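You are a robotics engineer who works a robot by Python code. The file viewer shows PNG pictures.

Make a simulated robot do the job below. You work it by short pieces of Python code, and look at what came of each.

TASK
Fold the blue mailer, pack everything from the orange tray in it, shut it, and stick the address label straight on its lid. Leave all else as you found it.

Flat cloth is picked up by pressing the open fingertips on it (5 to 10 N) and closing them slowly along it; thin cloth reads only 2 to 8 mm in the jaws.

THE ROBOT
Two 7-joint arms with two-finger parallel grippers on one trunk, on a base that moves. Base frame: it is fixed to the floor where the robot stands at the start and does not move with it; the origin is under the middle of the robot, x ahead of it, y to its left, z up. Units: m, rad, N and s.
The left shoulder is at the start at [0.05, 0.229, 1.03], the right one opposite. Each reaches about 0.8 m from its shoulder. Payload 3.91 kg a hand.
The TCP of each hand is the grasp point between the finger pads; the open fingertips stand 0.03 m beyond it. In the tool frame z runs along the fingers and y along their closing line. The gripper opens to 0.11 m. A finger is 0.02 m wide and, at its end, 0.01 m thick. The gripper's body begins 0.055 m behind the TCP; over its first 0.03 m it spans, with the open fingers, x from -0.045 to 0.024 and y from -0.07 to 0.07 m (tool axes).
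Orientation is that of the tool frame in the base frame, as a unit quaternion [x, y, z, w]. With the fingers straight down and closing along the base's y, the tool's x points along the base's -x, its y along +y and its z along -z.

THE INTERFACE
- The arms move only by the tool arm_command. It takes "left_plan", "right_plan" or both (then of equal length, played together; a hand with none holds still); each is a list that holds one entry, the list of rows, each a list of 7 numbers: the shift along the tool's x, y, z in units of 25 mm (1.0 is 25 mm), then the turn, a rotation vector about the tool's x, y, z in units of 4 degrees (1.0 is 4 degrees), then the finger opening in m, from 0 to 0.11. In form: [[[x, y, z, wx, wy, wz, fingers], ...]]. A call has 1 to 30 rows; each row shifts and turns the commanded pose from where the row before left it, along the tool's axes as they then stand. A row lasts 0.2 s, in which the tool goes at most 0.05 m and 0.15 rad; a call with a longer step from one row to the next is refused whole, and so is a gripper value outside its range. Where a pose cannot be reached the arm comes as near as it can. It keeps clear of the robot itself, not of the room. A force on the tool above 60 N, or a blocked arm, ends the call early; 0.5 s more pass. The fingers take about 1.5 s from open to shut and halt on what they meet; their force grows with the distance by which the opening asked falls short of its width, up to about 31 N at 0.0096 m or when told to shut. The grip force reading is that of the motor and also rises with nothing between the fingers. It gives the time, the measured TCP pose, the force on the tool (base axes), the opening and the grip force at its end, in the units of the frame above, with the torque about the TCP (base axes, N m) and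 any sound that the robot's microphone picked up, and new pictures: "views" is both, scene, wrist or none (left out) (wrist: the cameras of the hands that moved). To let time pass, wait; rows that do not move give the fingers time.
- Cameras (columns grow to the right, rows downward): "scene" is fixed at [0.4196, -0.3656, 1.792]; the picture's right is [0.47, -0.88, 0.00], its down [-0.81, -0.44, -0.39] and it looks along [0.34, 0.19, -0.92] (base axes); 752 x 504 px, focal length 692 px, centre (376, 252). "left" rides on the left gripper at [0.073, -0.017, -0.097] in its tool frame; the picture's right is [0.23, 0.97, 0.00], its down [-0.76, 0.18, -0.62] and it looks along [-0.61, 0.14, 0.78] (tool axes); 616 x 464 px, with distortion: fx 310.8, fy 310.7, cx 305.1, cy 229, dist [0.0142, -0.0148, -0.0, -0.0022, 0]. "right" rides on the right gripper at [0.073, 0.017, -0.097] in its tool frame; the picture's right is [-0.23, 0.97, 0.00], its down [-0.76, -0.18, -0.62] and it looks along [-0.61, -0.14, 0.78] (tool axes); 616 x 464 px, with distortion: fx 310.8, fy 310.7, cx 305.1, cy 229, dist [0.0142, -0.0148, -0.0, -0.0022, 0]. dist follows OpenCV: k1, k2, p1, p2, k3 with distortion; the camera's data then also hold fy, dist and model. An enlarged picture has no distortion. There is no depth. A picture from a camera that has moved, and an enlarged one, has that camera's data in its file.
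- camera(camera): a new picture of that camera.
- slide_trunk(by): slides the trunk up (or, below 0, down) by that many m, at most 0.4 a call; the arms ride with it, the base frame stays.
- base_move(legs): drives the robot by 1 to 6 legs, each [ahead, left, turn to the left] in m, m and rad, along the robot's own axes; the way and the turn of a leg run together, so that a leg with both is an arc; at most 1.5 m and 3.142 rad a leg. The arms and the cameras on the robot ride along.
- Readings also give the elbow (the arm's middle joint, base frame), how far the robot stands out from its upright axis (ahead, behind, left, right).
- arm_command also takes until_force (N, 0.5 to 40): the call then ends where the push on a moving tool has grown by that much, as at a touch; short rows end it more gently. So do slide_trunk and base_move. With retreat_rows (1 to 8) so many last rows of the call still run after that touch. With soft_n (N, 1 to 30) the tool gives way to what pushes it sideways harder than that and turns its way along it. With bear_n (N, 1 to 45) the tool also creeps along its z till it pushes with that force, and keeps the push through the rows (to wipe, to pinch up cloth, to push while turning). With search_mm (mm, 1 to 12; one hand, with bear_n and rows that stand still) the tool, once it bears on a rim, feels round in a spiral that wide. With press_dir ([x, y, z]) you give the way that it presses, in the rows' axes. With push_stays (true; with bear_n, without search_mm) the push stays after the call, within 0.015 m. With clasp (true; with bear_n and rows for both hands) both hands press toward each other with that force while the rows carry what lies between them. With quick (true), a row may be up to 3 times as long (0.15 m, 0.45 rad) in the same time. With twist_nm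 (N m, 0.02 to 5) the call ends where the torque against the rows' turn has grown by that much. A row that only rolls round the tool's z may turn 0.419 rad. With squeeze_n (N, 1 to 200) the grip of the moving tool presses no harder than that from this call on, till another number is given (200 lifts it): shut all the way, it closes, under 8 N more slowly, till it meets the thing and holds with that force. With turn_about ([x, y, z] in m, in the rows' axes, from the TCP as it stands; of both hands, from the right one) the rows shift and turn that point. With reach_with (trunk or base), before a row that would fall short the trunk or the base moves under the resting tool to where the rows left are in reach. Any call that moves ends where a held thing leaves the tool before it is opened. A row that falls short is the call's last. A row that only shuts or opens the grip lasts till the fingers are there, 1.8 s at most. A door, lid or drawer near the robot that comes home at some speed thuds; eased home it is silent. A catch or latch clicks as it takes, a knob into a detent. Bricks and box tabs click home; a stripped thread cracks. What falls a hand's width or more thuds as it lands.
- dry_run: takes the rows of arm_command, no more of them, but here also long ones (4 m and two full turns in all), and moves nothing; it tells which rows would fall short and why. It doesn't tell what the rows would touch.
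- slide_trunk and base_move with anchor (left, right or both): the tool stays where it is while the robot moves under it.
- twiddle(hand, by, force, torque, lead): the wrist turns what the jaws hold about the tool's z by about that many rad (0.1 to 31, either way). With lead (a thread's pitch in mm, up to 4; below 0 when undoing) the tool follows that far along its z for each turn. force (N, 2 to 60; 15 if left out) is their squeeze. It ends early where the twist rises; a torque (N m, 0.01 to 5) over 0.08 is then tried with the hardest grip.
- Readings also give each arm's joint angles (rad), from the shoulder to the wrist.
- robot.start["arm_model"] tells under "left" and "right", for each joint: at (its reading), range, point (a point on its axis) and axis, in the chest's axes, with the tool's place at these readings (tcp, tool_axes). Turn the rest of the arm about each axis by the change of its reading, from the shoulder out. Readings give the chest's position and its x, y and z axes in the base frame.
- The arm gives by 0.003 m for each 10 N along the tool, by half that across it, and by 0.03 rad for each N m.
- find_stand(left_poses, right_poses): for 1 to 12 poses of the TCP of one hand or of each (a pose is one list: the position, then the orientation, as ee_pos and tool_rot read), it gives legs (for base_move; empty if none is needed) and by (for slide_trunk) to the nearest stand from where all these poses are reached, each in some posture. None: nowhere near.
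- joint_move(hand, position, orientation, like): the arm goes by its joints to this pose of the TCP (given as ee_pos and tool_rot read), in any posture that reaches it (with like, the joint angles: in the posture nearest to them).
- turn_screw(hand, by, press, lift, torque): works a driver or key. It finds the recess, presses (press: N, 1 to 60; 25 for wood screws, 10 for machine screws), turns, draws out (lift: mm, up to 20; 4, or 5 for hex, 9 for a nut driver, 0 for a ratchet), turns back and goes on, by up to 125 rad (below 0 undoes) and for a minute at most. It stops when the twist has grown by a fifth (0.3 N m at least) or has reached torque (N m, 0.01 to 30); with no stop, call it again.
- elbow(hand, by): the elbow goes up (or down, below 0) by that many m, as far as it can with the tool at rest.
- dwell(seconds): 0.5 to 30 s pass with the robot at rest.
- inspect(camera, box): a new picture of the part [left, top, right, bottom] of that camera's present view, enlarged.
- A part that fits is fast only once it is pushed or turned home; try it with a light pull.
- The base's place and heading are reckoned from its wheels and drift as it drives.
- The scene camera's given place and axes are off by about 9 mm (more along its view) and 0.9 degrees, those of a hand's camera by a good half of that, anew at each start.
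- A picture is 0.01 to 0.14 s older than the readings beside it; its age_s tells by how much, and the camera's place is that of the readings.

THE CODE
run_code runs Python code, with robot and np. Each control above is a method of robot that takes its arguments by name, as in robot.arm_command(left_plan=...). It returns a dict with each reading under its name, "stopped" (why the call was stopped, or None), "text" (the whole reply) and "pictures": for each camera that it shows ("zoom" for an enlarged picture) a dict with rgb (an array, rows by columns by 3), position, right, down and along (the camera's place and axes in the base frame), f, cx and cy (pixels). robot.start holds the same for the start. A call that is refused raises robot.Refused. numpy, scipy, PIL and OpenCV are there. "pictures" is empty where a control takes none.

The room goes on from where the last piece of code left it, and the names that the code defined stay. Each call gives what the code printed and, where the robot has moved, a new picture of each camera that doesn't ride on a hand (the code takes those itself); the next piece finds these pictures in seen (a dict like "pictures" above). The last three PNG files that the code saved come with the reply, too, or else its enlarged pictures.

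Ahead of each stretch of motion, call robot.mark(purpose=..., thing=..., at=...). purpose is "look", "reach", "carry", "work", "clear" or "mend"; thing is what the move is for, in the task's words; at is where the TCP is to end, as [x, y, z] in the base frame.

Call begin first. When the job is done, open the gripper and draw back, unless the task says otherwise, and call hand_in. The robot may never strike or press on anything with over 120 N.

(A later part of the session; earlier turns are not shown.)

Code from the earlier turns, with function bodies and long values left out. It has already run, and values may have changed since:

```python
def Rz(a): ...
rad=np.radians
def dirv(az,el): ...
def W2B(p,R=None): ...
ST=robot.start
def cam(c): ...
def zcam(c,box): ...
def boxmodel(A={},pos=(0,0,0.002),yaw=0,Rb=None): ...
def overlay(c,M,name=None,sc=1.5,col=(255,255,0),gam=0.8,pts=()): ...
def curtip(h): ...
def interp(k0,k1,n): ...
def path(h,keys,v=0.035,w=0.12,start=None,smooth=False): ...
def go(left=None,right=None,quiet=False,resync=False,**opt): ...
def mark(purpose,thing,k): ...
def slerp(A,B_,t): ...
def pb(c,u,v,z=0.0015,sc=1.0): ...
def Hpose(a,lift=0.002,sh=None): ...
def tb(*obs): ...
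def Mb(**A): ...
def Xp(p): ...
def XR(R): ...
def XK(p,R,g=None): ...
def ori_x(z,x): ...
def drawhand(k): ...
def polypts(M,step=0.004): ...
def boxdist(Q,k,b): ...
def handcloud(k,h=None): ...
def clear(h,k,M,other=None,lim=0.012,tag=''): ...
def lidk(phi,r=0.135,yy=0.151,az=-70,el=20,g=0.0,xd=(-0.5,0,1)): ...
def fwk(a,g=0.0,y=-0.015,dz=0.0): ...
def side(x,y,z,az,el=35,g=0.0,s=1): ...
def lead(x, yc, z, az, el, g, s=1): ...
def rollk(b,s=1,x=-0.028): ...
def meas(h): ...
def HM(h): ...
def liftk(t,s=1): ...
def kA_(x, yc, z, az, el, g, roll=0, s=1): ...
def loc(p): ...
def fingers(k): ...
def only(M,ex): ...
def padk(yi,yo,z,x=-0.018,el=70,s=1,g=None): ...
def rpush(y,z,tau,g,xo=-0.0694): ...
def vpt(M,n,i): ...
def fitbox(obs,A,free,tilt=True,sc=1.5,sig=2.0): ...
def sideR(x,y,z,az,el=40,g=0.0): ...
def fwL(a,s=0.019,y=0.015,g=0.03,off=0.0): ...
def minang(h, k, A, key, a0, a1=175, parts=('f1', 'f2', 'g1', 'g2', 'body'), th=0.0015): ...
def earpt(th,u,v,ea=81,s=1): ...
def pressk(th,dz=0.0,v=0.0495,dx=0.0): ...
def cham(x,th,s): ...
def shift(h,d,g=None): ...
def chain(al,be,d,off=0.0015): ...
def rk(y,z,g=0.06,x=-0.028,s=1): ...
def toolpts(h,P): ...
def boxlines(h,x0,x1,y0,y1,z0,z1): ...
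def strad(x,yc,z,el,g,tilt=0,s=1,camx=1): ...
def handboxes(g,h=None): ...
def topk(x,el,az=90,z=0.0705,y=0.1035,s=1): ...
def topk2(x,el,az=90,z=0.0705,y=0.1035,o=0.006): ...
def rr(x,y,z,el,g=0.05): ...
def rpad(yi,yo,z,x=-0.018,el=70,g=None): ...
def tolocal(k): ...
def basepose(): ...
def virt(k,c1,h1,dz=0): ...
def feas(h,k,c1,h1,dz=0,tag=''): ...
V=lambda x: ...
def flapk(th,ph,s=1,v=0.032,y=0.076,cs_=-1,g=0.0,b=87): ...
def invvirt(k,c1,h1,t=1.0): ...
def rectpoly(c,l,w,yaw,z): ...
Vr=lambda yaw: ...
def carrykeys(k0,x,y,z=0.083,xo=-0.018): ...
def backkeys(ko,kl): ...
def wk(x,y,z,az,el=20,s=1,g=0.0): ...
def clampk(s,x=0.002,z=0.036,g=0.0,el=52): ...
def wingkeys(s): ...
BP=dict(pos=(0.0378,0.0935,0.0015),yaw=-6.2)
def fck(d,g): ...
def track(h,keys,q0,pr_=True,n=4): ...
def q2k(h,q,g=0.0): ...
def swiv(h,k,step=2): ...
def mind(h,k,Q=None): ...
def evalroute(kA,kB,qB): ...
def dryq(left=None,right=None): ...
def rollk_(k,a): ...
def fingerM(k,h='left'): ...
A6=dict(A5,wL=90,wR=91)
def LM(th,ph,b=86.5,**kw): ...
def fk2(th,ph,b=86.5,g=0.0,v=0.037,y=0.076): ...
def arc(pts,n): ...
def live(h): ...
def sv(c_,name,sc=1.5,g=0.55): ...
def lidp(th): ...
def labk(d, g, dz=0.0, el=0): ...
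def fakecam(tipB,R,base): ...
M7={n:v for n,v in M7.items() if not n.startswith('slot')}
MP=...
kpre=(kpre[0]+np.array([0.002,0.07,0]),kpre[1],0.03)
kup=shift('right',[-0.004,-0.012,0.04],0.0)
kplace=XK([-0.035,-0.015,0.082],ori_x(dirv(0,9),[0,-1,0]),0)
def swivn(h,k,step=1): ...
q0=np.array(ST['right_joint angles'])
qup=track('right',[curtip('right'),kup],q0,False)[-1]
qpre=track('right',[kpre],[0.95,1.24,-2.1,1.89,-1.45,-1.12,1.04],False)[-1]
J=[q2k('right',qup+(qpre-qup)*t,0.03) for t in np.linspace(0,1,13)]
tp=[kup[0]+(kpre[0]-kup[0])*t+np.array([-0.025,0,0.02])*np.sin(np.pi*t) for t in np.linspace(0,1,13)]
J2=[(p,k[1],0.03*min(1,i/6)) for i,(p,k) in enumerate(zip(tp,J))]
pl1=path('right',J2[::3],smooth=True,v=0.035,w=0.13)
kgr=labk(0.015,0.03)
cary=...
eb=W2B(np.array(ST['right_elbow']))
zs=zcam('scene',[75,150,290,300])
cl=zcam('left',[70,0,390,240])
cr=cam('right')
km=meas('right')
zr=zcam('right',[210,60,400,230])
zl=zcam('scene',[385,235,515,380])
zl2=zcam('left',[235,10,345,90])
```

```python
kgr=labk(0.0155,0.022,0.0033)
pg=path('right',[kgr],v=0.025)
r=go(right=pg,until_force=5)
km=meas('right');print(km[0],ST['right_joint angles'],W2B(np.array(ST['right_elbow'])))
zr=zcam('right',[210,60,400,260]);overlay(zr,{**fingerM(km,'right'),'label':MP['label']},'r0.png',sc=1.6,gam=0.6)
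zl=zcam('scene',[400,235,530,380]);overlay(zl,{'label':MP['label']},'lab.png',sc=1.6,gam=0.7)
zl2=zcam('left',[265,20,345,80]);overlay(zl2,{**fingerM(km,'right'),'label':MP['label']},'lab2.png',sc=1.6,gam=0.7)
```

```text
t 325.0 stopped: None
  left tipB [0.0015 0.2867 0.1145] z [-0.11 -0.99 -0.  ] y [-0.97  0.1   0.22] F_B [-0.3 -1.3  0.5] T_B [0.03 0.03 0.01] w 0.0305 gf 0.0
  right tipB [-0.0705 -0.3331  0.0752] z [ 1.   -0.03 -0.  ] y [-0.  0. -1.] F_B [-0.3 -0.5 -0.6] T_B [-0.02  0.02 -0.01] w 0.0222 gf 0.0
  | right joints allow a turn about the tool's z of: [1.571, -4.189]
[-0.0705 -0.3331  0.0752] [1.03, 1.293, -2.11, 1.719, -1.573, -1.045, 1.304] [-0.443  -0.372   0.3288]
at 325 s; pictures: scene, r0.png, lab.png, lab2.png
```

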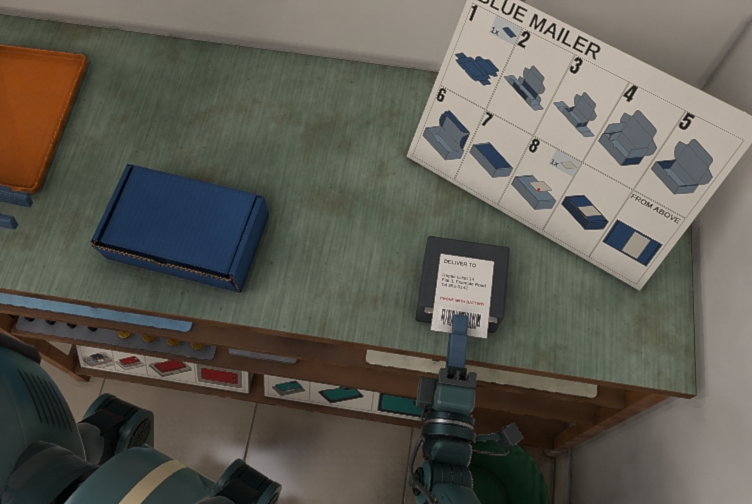

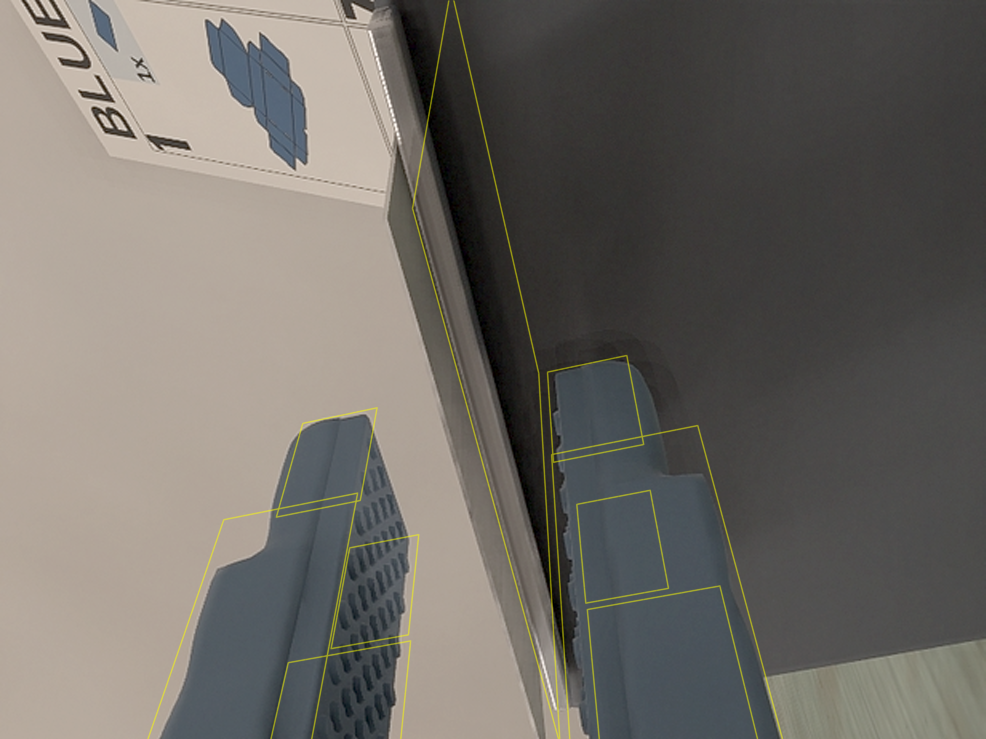

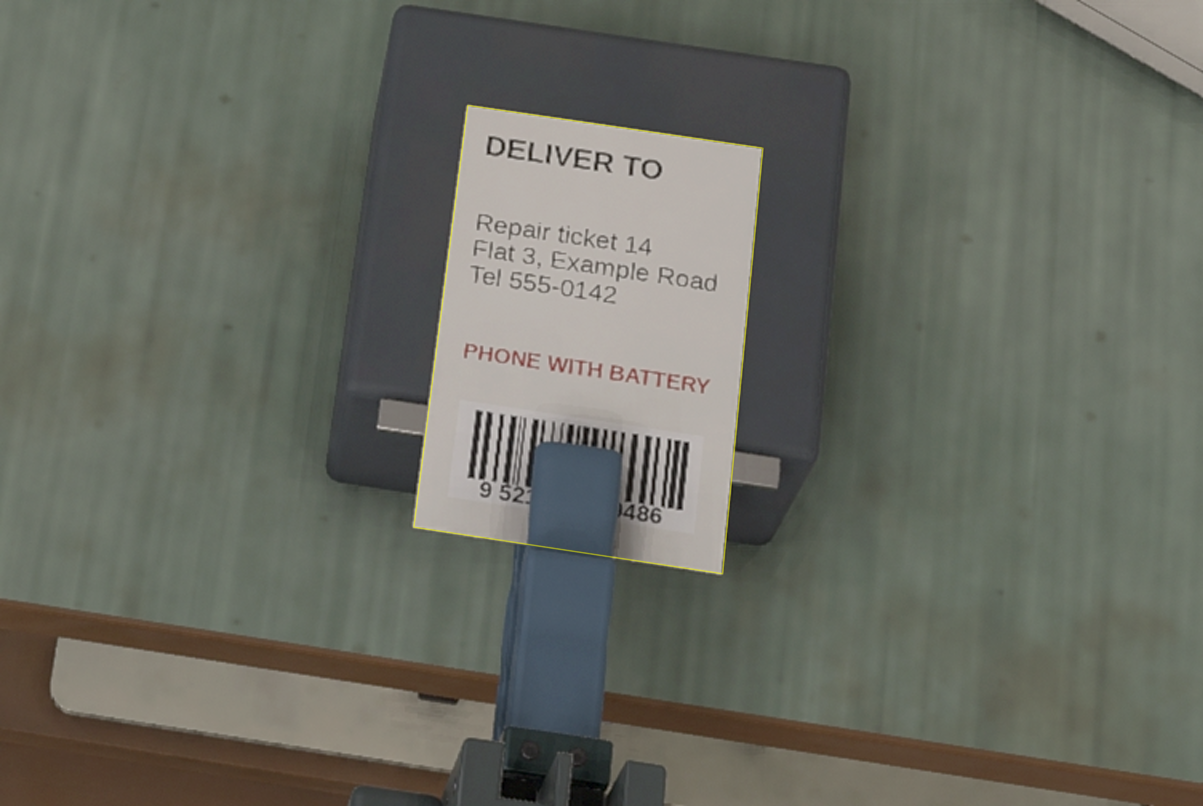

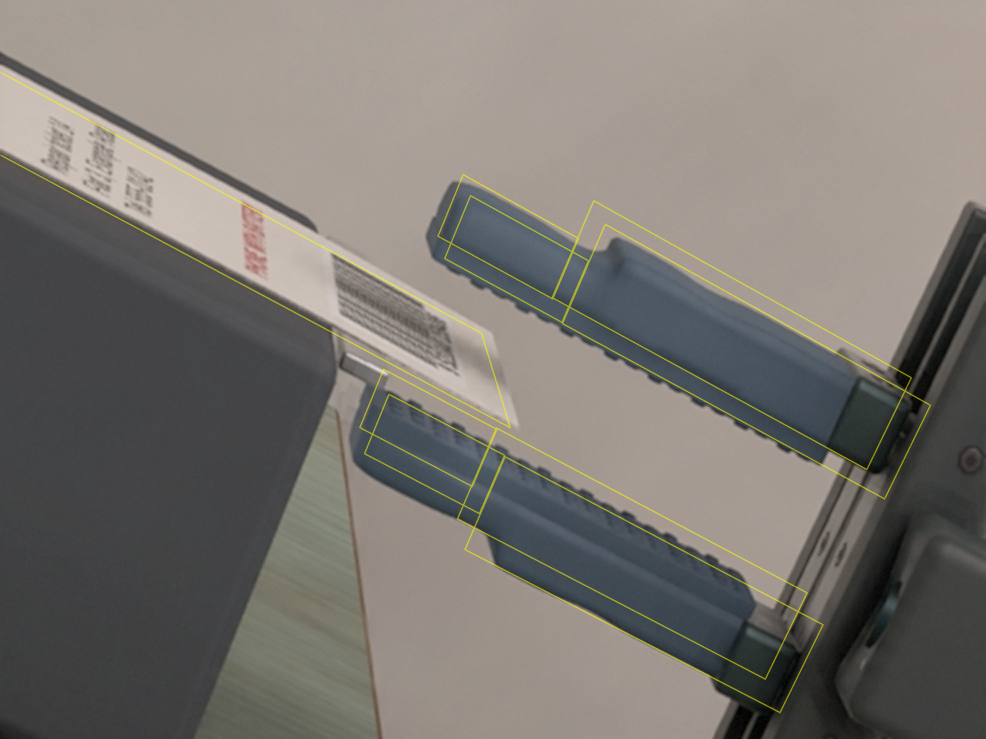

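```python
k=curtip('right')
r=go(right=[(k[0],k[1],0.0)])
kG=meas('right');print(kG[0])
zl=zcam('scene',[400,235,530,380]);overlay(zl,{'label':MP['label']},'lab.png',sc=1.2,gam=0.7)
klift=(k[0]+np.array([-0.004,0,0.022]),k[1],0.0)
mark('carry','address label',kplace)
r=go(right=path('right',[klift],v=0.005),until_force=8)
print(meas('right')[0])
zl=zcam('scene',[400,235,530,380]);overlay(zl,{'label':MP['label']},'lab1.png',sc=1.2,gam=0.7)
zl2=zcam('left',[225,0,365,100]);overlay(zl2,{'label':MP['label']},'lab2.png',sc=1.6,gam=0.7)
```

```text
t 325.5 stopped: None
  left tipB [0.0015 0.2868 0.1145] z [-0.11 -0.99 -0.  ] y [-0.97  0.1   0.22] F_B [-0.4 -0.5  0.1] T_B [-0.01 -0.01  0.01] w 0.0305 gf 0.0
  right tipB [-0.0704 -0.3332  0.0754] z [ 1.   -0.03 -0.  ] y [-0.  0. -1.] F_B [-0.3  0.1  0.2] T_B [-0.04 -0.01  0.03] w 0.0004 gf 30.2
  | right joints allow a turn about the tool's z of: [1.571, -4.189]
[-0.0704 -0.3332  0.0754]
t 326.9 stopped: None
  left tipB [0.0014 0.2867 0.1145] z [-0.11 -0.99 -0.  ] y [-0.97  0.11  0.22] F_B [0.  0.1 0.1] T_B [0.02 0.   0.01] w 0.0305 gf 0.1
  right tipB [-0.0738 -0.3332  0.0951] z [ 1.   -0.03 -0.  ] y [-0.  0. -1.] F_B [-0.5 -0.  -0.3] T_B [-0.03 -0.02 -0.01] w 0.0 gf 29.4
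  | right joints allow a turn about the tool's z of: [1.571, -4.189]
  lag right [ 0.0021  0.0003 -0.0025] 0.006
[-0.0738 -0.3332  0.0951]
at 327 s; pictures: scene, lab.png, lab1.png, lab2.png
```

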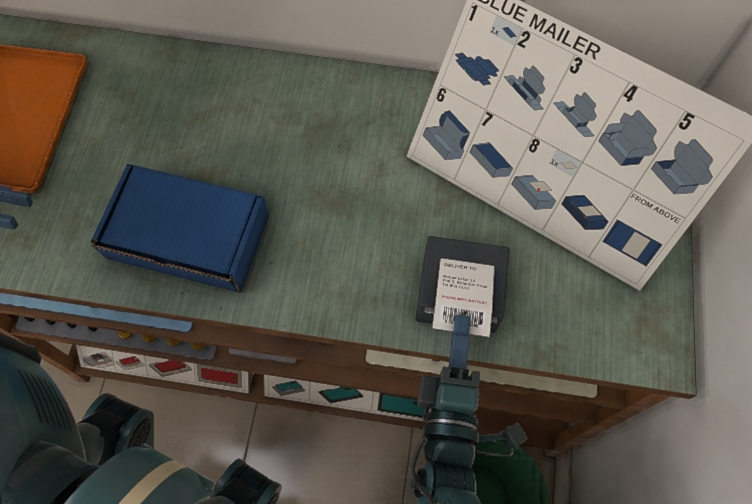

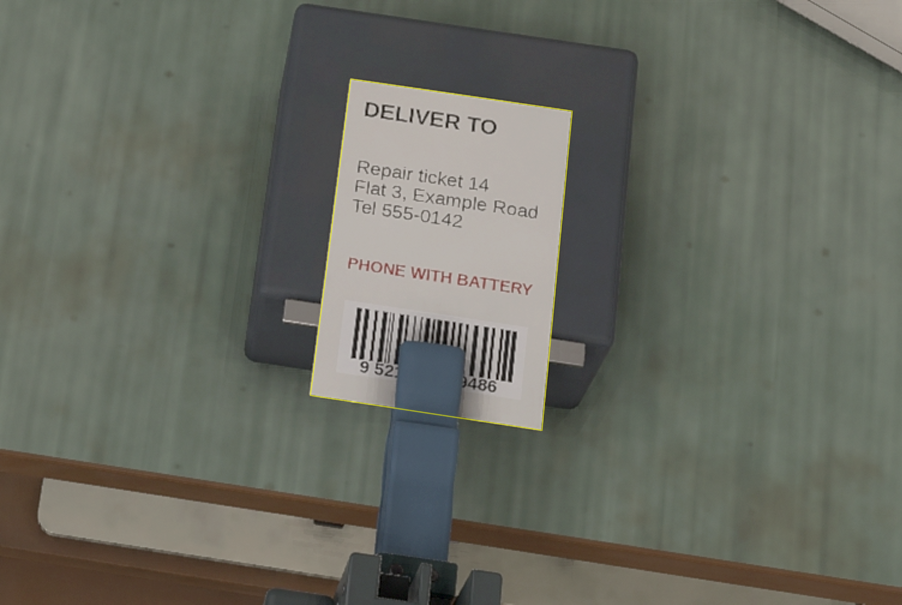

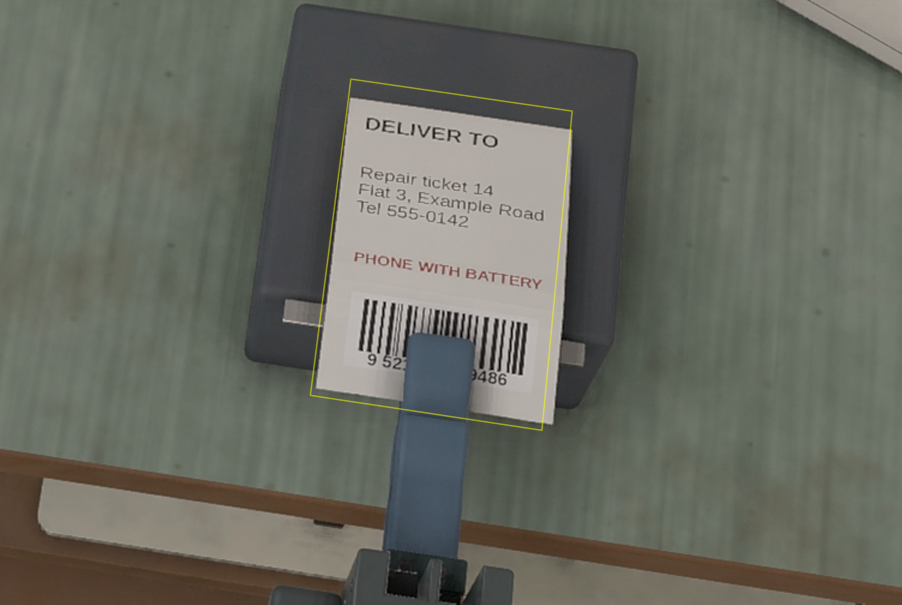

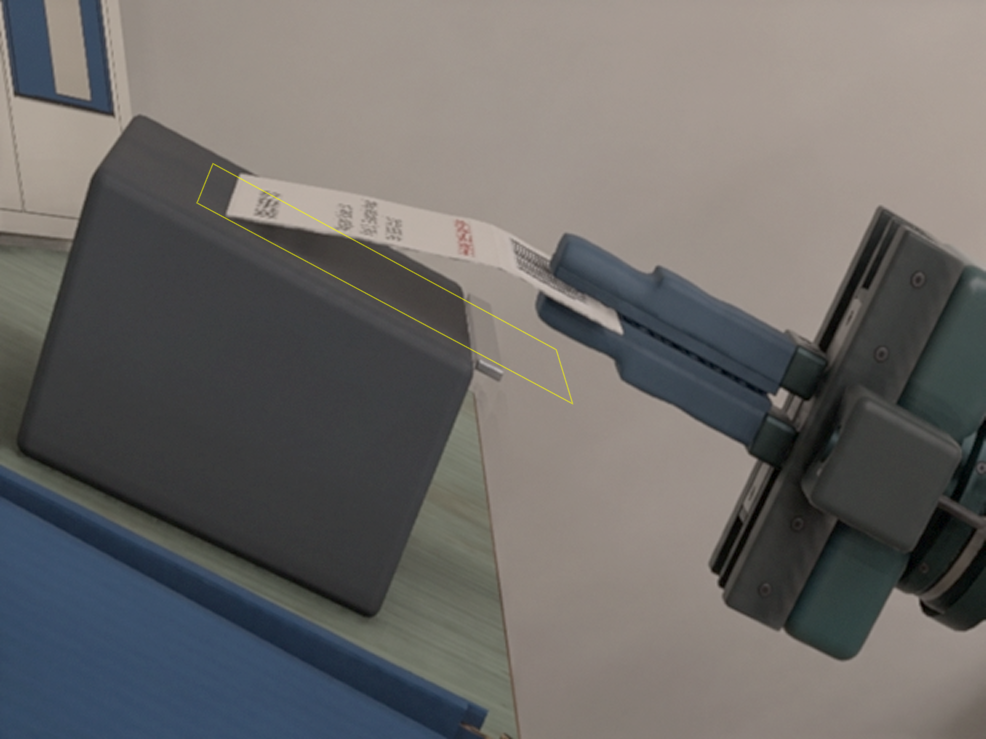

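```python
k=curtip('right')
k2=(k[0]+np.array([-0.002,0.004,0.04]),k[1],0.0)
r=go(right=path('right',[k2],v=0.01))
km=meas('right');print(km[0])
zl=zcam('scene',[400,235,530,380]);sv(zl,'lab1.png',1.5,0.7)
zl2=zcam('left',[240,0,380,100]);sv(zl2,'lab2.png',1.5,0.7)
cr=cam('right');sv(cr,'r0.png',1.5,0.7)
```

```text
t 328.3 stopped: None
  left tipB [0.0014 0.2867 0.1145] z [-0.11 -0.99 -0.  ] y [-0.97  0.11  0.22] F_B [ 0.1 -0.  -0.4] T_B [0.   0.   0.01] w 0.0305 gf 0.0
  right tipB [-0.0752 -0.3303  0.1345] z [ 1.   -0.03 -0.  ] y [-0.  0. -1.] F_B [-0.1  0.1 -0.3] T_B [-0.   -0.03 -0.01] w 0.0 gf 29.0
  | right joints allow a turn about the tool's z of: [1.745, -4.189]
  lag right [ 0.0027 -0.0007 -0.0031] 0.004
[-0.0752 -0.3303  0.1345]
at 328 s; pictures: scene, lab1.png, lab2.png, r0.png
```

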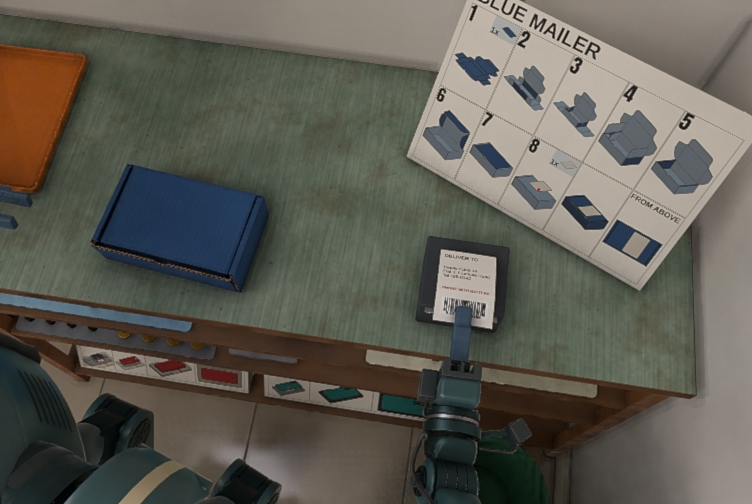

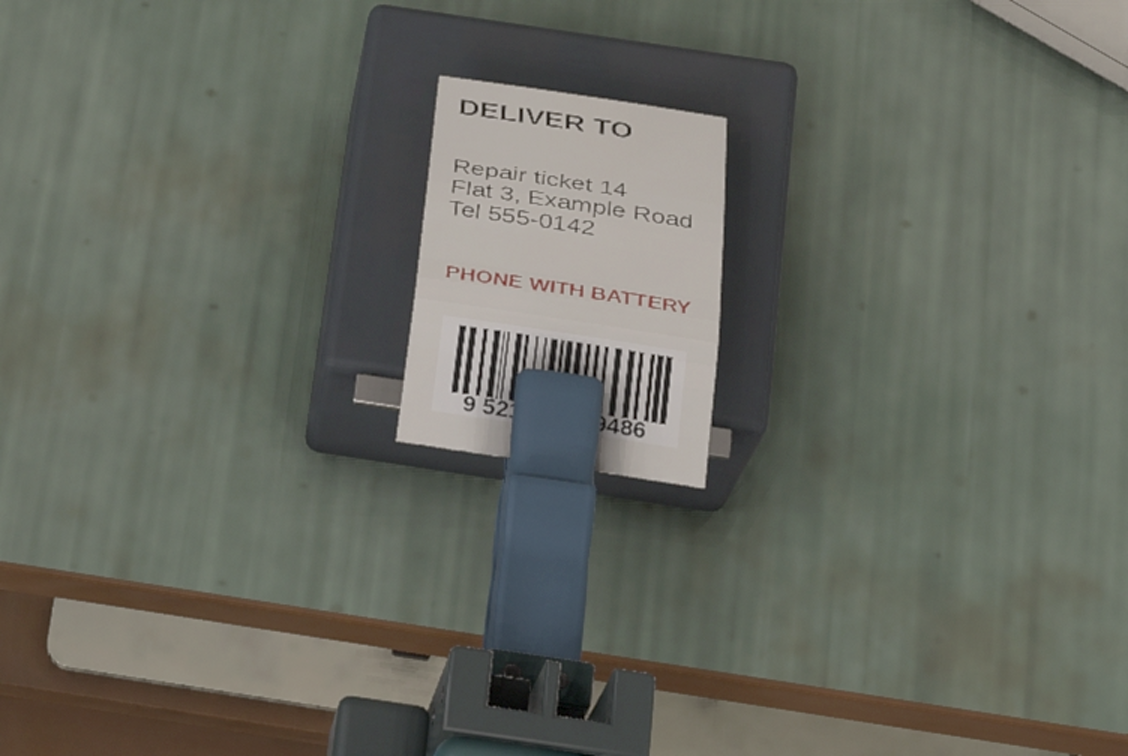

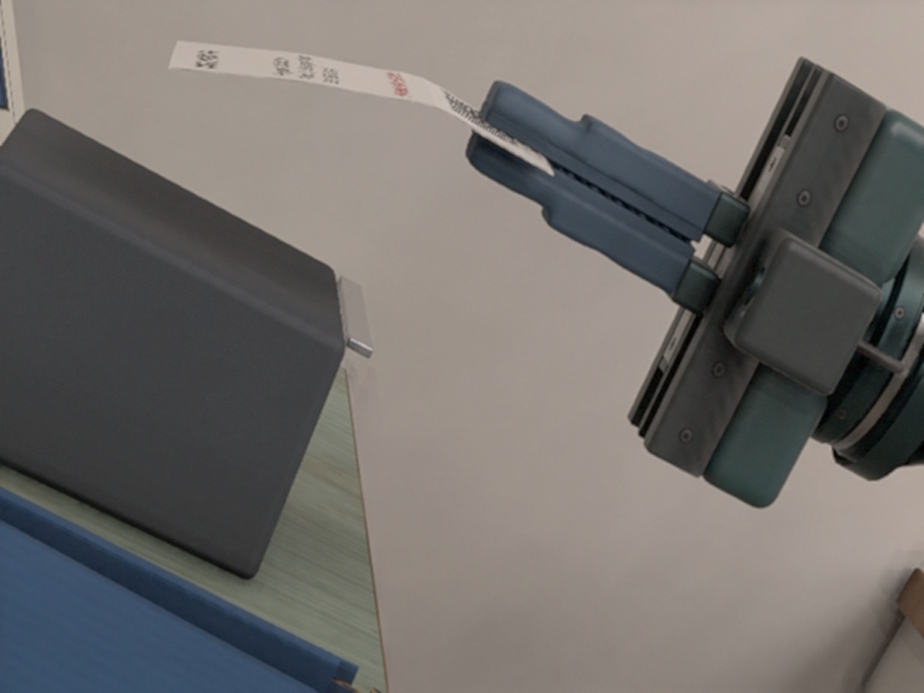

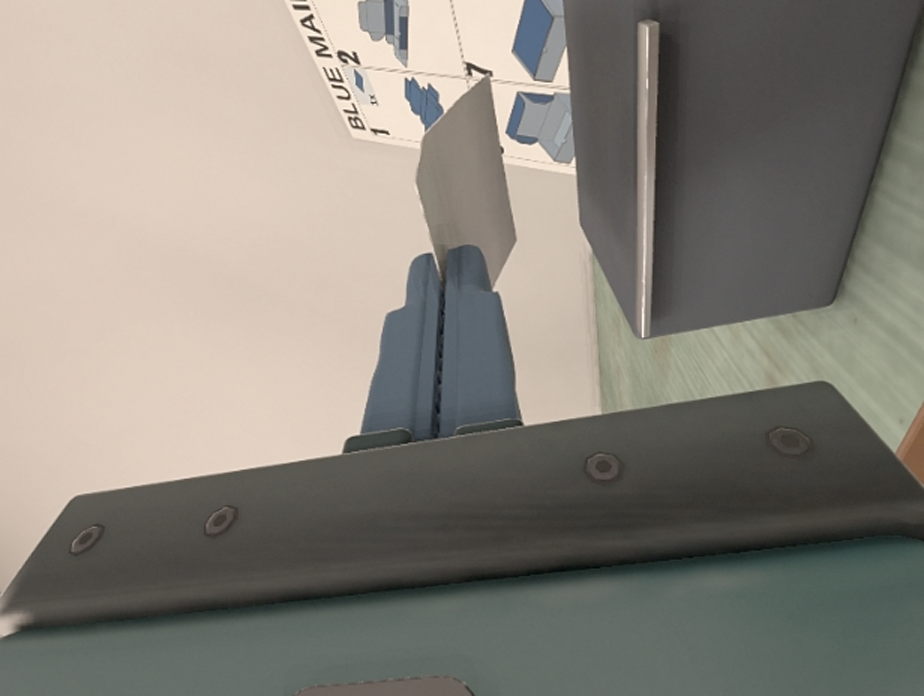

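```python
obs={'BL':[(zl,439,76,1.5),(zl2,169,68,1.5),(cr,516,238,1.5)],'BR':[(zl,728,117,1.5),(zl2,178,41,1.5),(cr,488,75,1.5)],'FL':[(zl,397,441,1.5),(zl2,555,177,1.5)],'FR':[(zl,705,488,1.5),(cr,415,180,1.5)]}
LP={}
for n,o in obs.items():
    p,e=tb(*o);LP[n]=p;print(n,p.round(4),e,'tool',((p-km[0])@km[1]).round(4))
print('bend R',tb((zl,719,325,1.5),(cr,421,142,1.5),(zl2,420,77,1.5)))
zs=zcam('scene',[75,150,290,300]);sv(zs,'s1.png')
zs1=zcam('scene',[80,155,160,260]);sv(zs1,'s2.png');zs2=zcam('scene',[205,185,285,295]);sv(zs2,'s3.png')
print(zs1['rgb'].shape,zs2['rgb'].shape)
```

```text
BL [ 0.0169 -0.2956  0.1118] 0.0015 tool [-0.0377  0.0223  0.091 ]
BR [ 0.0142 -0.3717  0.1121] 0.0016 tool [0.0384 0.022  0.0909]
FL [-0.0928 -0.2925  0.1349] 0.0011 tool [-0.0372 -0.0002 -0.0188]
FR [-0.0954 -0.3677  0.137 ] 0.0007 tool [ 0.0381 -0.0024 -0.0189]
bend R (array([-0.0554, -0.3678,  0.1372]), 0.0031)
(504, 752, 3) (504, 752, 3)
at 328 s; pictures: s1.png, s2.png, s3.png
```

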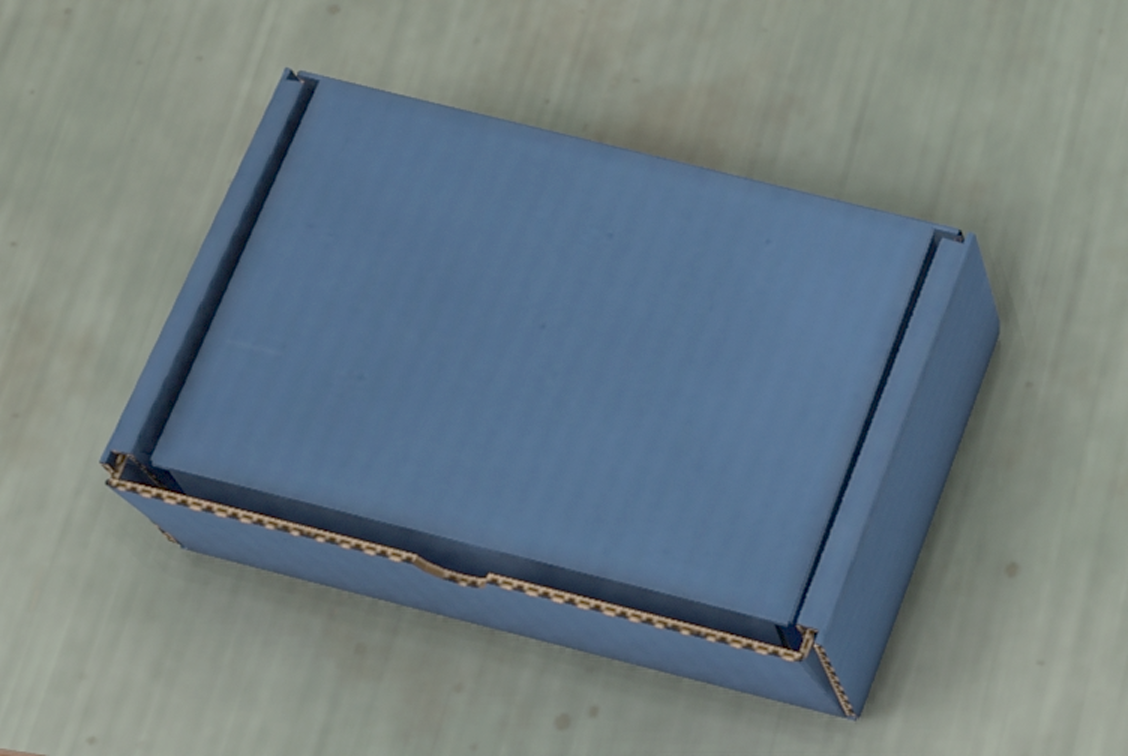

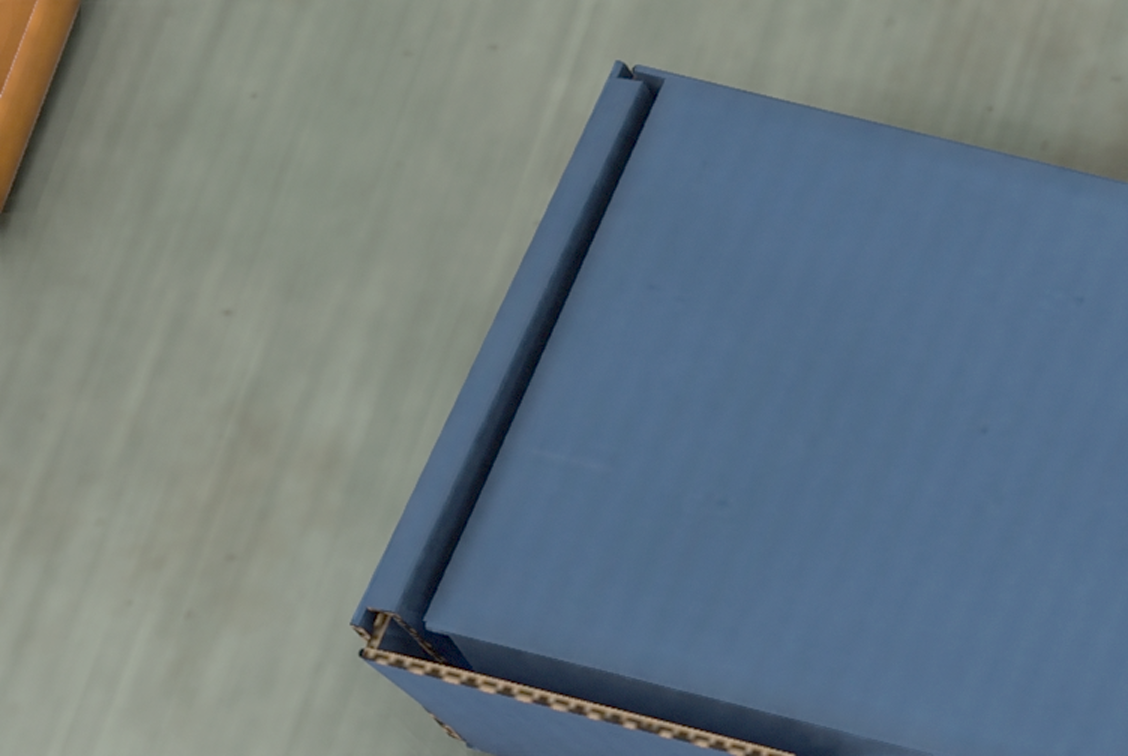

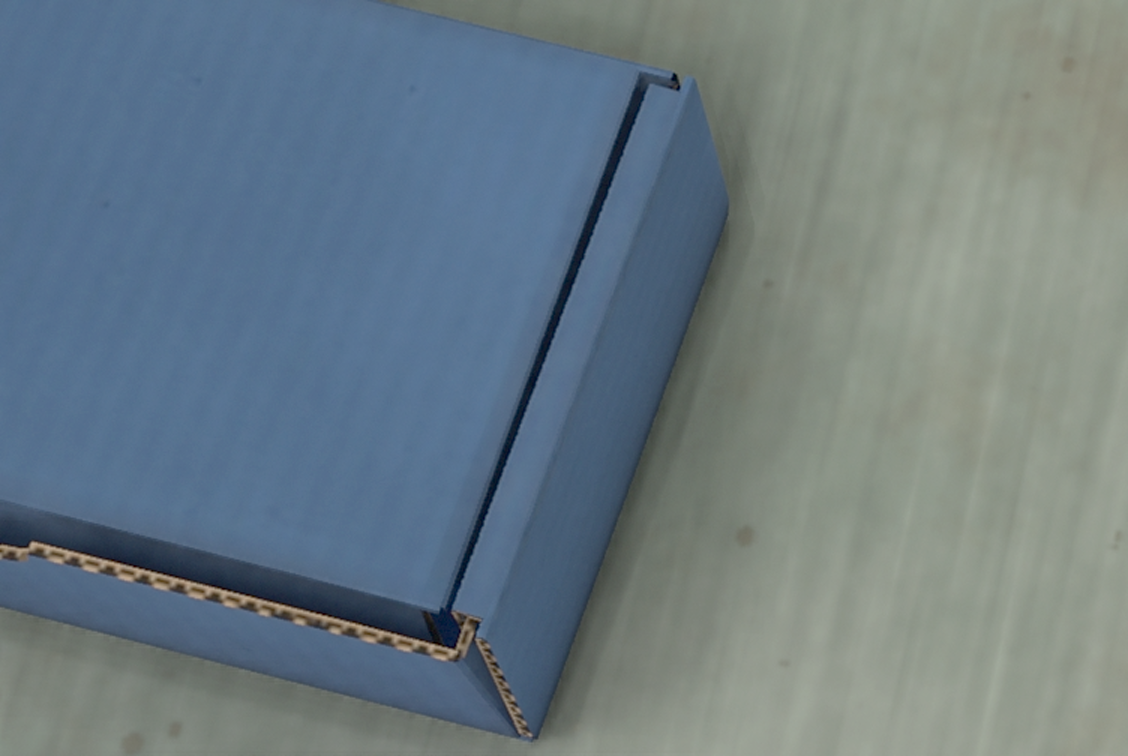

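```python
cl=cam('left');zl3=zcam('left',[70,30,310,230])
Q=[pb(zs1,667,73,0.0648,1.5),pb(zs2,638,64,0.0648,1.5),pb(zs2,441,610,0.060,1.5),pb(zs1,426,629,0.060,1.5)]
print([loc(q).round(4) for q in Q])
print('front right by two cams',loc(tb((zs2,441,610,1.5),(zl3,806,248,1.5))[0]),' back corner',loc(tb((zs2,675,73,1.5),(zl3,467,61,1.5))[0]))
Q=np.array(Q);ex=((Q[0]-Q[3])+(Q[1]-Q[2]))/2;ey=((Q[0]-Q[1])+(Q[3]-Q[2]))/2
print('yaw by sides',np.degrees(np.arctan2(ex[1],ex[0])),'by long edges',np.degrees(np.arctan2(-ey[0],ey[1])),'size',np.linalg.norm(ex),np.linalg.norm(ey),'centre',Q.mean(0))
sv(zl3,'l0.png')
```

```text
[array([0.0731, 0.0911, 0.0648]), array([ 0.0676, -0.1031,  0.0648]), array([-0.0624, -0.0992,  0.06  ]), array([-0.0576,  0.0945,  0.06  ])]
front right by two cams [-0.0627 -0.0991  0.0598]  back corner [ 0.0678 -0.111   0.0623]
yaw by sides -7.796629193308534 by long edges -7.731327211923739 size 0.13049862577411042 0.19404179748476033 centre [0.0425 0.0888 0.0624]
at 328 s; pictures: l0.png
```

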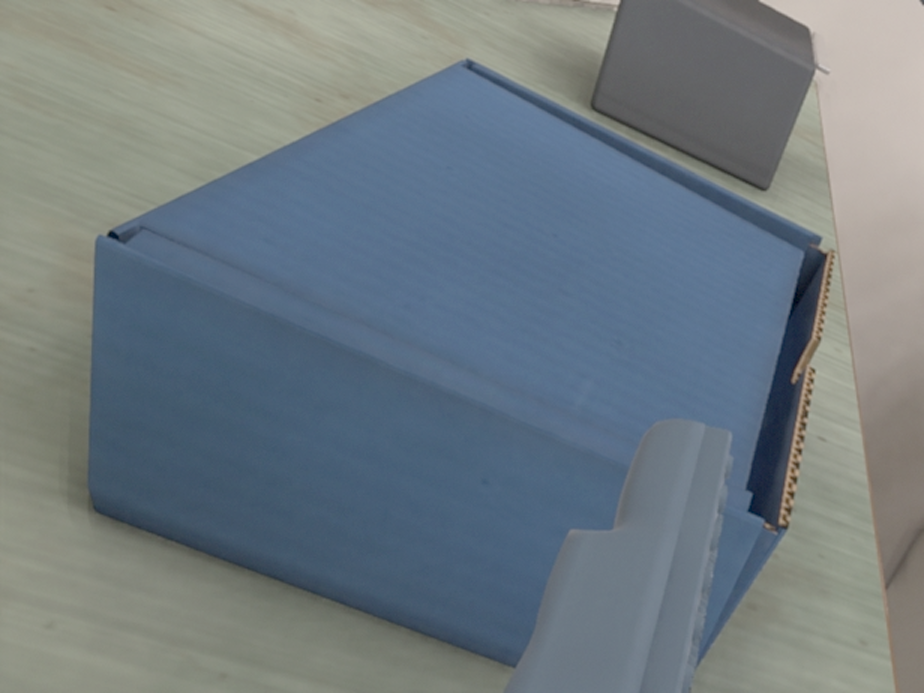

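```python
BP_old=dict(BP);BP=dict(pos=(0.0425,0.0888,0.0015),yaw=-7.75)
def MBX(): return boxmodel({**A6,'b':88,'f':86,'lid':94,'t':85},pos=tuple(np.array(BP['pos'])-Rz(rad(-7.75))@np.array([0.0045,0,0])),yaw=-7.75)
M8={n:v for n,v in MBX().items() if not n.startswith('slot')}
def rlk(x,z,el,y=-0.018,az=0,g=0.0): return XK([x,y,z],ori_x(dirv(az,el),[0,-1,0]),g)
def lpk(x,y,z,el=55): return XK([x,y,z],ori_x(dirv(-90,el),[0,0,1]),0.0)
khov=rlk(-0.034,0.099,0)
kc=curtip('right')
kmid=(np.array([-0.02,-0.02,0.128]),slerp(kc[1],khov[1],0.8),0.0)
pc=path('right',[kmid,(khov[0]+[0,0,0.012],khov[1],0.0),khov],smooth=True,v=0.028)
klh=lpk(0.038,0.055,0.095)
kl0=curtip('left')
plh=interp(kl0,klh,len(pc));print(len(pc))
print(dryq(left=plh,right=pc))
print(dryq(left=plh[2::3]+[klh,lpk(0.038,-0.018,0.085),lpk(0.038,-0.018,0.068),lpk(0,-0.018,0.08),lpk(-0.038,-0.018,0.066)]))
print(dryq(right=pc[2::3]+[khov,rlk(-0.034,0.087,0),rlk(-0.0367,0.077,13),rlk(-0.07,0.085,13),rlk(-0.085,0.11,13,y=-0.12)]))
for i in range(0,len(pc),3):
    clear('left',plh[i],M8,other=pc[i],lim=0.03,tag='L%d %s'%(i,loc(plh[i][0]).round(3)))
    clear('right',pc[i],{**M8,**{k:v for k,v in MP.items() if k!='label'}},lim=0.03,tag='   R%s'%loc(pc[i][0]).round(3))
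clear('left',lpk(0.038,-0.018,0.07),M8,other=rlk(-0.0367,0.077,13),lim=0.04,tag='press')
clear('right',rlk(-0.0367,0.077,13,g=0.006),M8,lim=0.02,tag='place')
_=track('left',[kl0,klh,lpk(0.038,-0.018,0.068),lpk(-0.038,-0.018,0.066)],ST['left_joint angles'],n=12)
_=track('right',[kc,kmid,khov,rlk(-0.0367,0.077,13),rlk(-0.07,0.085,13)],ST['right_joint angles'],n=12)
```

```text
16
every row is in reach
every row is in reach
every row is in reach
L0 [-0.063  0.184  0.113] bench 71 | 
   R[-0.062 -0.404  0.137] bench 99 | 
L3 [-0.043  0.158  0.109] bench 87 | 
   R[-0.058 -0.325  0.135] bench 90 | 
L6 [-0.022  0.132  0.106] bench 95 | 
   R[-0.054 -0.246  0.132] bench 82 | 
L9 [-0.002  0.106  0.102] bench 94 | f2-oL 29
   R[-0.049 -0.167  0.128] bench 74 | 
L12 [0.018 0.081 0.099] bench 92 | f1-lid 29, f2-lid 28, f2-wL 30, f2-iL 29
   R[-0.043 -0.088  0.122] bench 66 | 
L15 [0.038 0.055 0.095] bench 90 | f1-lid 26, f2-lid 26
   R[-0.034 -0.018  0.099] bench 42 | f1-lid 29, g1-f 19, g1-lid 23, g1-t 24
press bench 65 | f1-b 26, f1-lid 2, f2-b 16, f2-lid 1, g1-b 32, g1-lid 19, g2-b 20, g2-lid 18
place bench 41 | f1-f 15, f1-lid 4, f1-t 10, f2-lid 19, g1-f 3, g1-lid 4, g1-t 4
[-0.07   0.192  0.114] [ 0.66  1.44 -1.56  1.74  0.2   1.12 -2.32] m0.68 err0.000 elbow [-0.12  0.64  0.34]
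[0.038 0.055 0.095] [ 1.46  0.97 -1.8   1.85 -1.36  0.75 -0.65] m0.66 err0.000 elbow [-0.    0.53  0.36]
[ 0.038 -0.018  0.068] [ 1.42  0.74 -1.83  1.75 -1.47  0.67 -0.48] m0.73 err0.000 elbow [0.03 0.47 0.35]
[-0.038 -0.018  0.066] [ 1.44  0.8  -1.91  2.03 -1.8   0.62 -0.1 ] m0.48 err0.000 elbow [0.02 0.48 0.35]
[-0.063 -0.431  0.138] [ 1.12  1.49 -2.04  1.94 -1.58 -0.88  1.25] m0.52 err0.000 elbow [-0.49 -0.37  0.36]
[-0.047 -0.116  0.128] [ 0.85  0.59 -1.93  2.15 -0.95 -1.56  0.21] m0.37 err0.000 elbow [-0.29 -0.28  0.21]
[-0.034 -0.018  0.099] [ 0.74  0.23 -1.89  1.86 -0.92 -1.63  0.15] m0.38 err0.000 elbow [-0.25 -0.19  0.16]
[-0.037 -0.018  0.077] [ 0.74  0.25 -1.81  1.94 -0.69 -1.59  0.07] m0.41 err0.000 elbow [-0.25 -0.19  0.16]
[-0.07  -0.018  0.085] [ 0.7   0.26 -1.86  2.02 -0.74 -1.68  0.04] m0.32 err0.000 elbow [-0.26 -0.19  0.15]
at 328 s; pictures: scene
```

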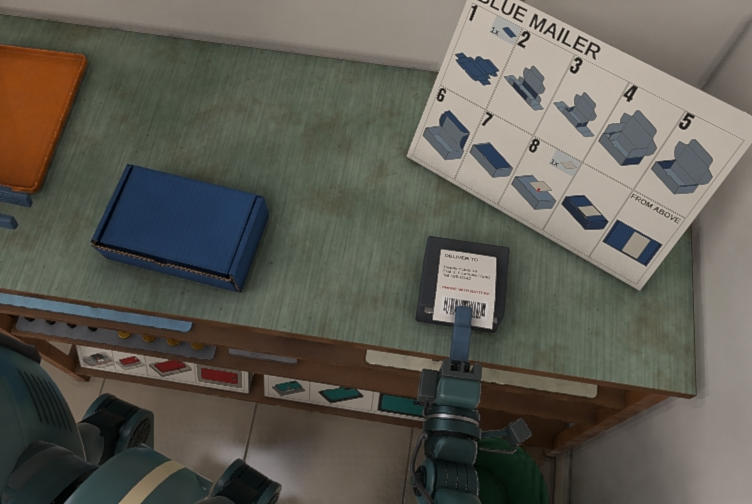

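```python
khov=rlk(-0.034,0.103,0)
pc=path('right',[kmid,(khov[0]+[0,0,0.012],khov[1],0.0),khov],smooth=True,v=0.028)
plh=interp(kl0,klh,len(pc))
mark('carry','address label',rlk(-0.0367,0.077,13))
r=go(left=plh[:11],right=pc[:11],quiet=True)
eb=W2B(np.array(ST['right_elbow']));print(eb,ST['right_joint angles'])
if eb[2]>0.15 or eb[0]>-0.3:
    r=go(left=plh[11:],right=pc[11:]);print(W2B(np.array(ST['right_elbow'])),ST['right_joint angles'])
print(loc(meas('right')[0]),loc(meas('left')[0]))
LID={'lid':np.array([Xp0 for Xp0 in Q])}
def LT(dx=0,y=-0.018): return {'target':np.array([XK([x+dx,y+v,0.0624+x*0.0368],np.eye(3))[0] for x,v in[(0.05715,0.0381),(0.05715,-0.0381),(-0.05715,-0.0381),(-0.05715,0.0381)]])}
zs=zcam('scene',[90,150,290,300]);overlay(zs,{**LID,**LT()},'s1.png',sc=1.5,gam=0.7)
cl=cam('left');overlay(cl,{**LID,**LT()},'l0.png',sc=1.6,gam=0.7)
cr=cam('right');overlay(cr,{**LID,**LT()},'r0.png',sc=1.6,gam=0.7)
```

```text
lag left [ 0.0022 -0.001   0.0003] 0.003
  lag right [-0.0004 -0.0015 -0.0022] 0.009
[-0.2981 -0.3021  0.2252] [0.888, 0.677, -1.972, 2.171, -0.96, -1.513, 0.278]
t 332.7 stopped: None
  left tipB [0.0903 0.138  0.0972] z [-0.08 -0.57 -0.82] y [-0.99  0.13  0.  ] F_B [-0.5 -0.2  0.9] T_B [-0.01 -0.02 -0.02] w 0.0 gf 24.5
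  right tipB [0.0061 0.0757 0.1017] z [ 0.99 -0.14  0.  ] y [ 0.  0. -1.] F_B [0.2 0.3 0.1] T_B [-0.03  0.    0.  ] w 0.0 gf 29.5
  | left joints allow a turn about the tool's z of: [2.269, -4.014]
  | right joints allow a turn about the tool's z of: [2.967, -3.665]
  lag left [ 0.0027 -0.0001  0.0022] 0.003
[-0.243  -0.1868  0.1662] [0.757, 0.232, -1.894, 1.866, -0.909, -1.641, 0.157]
[-0.0343 -0.0178  0.1017] [0.0407 0.0552 0.0972]
at 333 s; pictures: scene, s1.png, l0.png, r0.png
```

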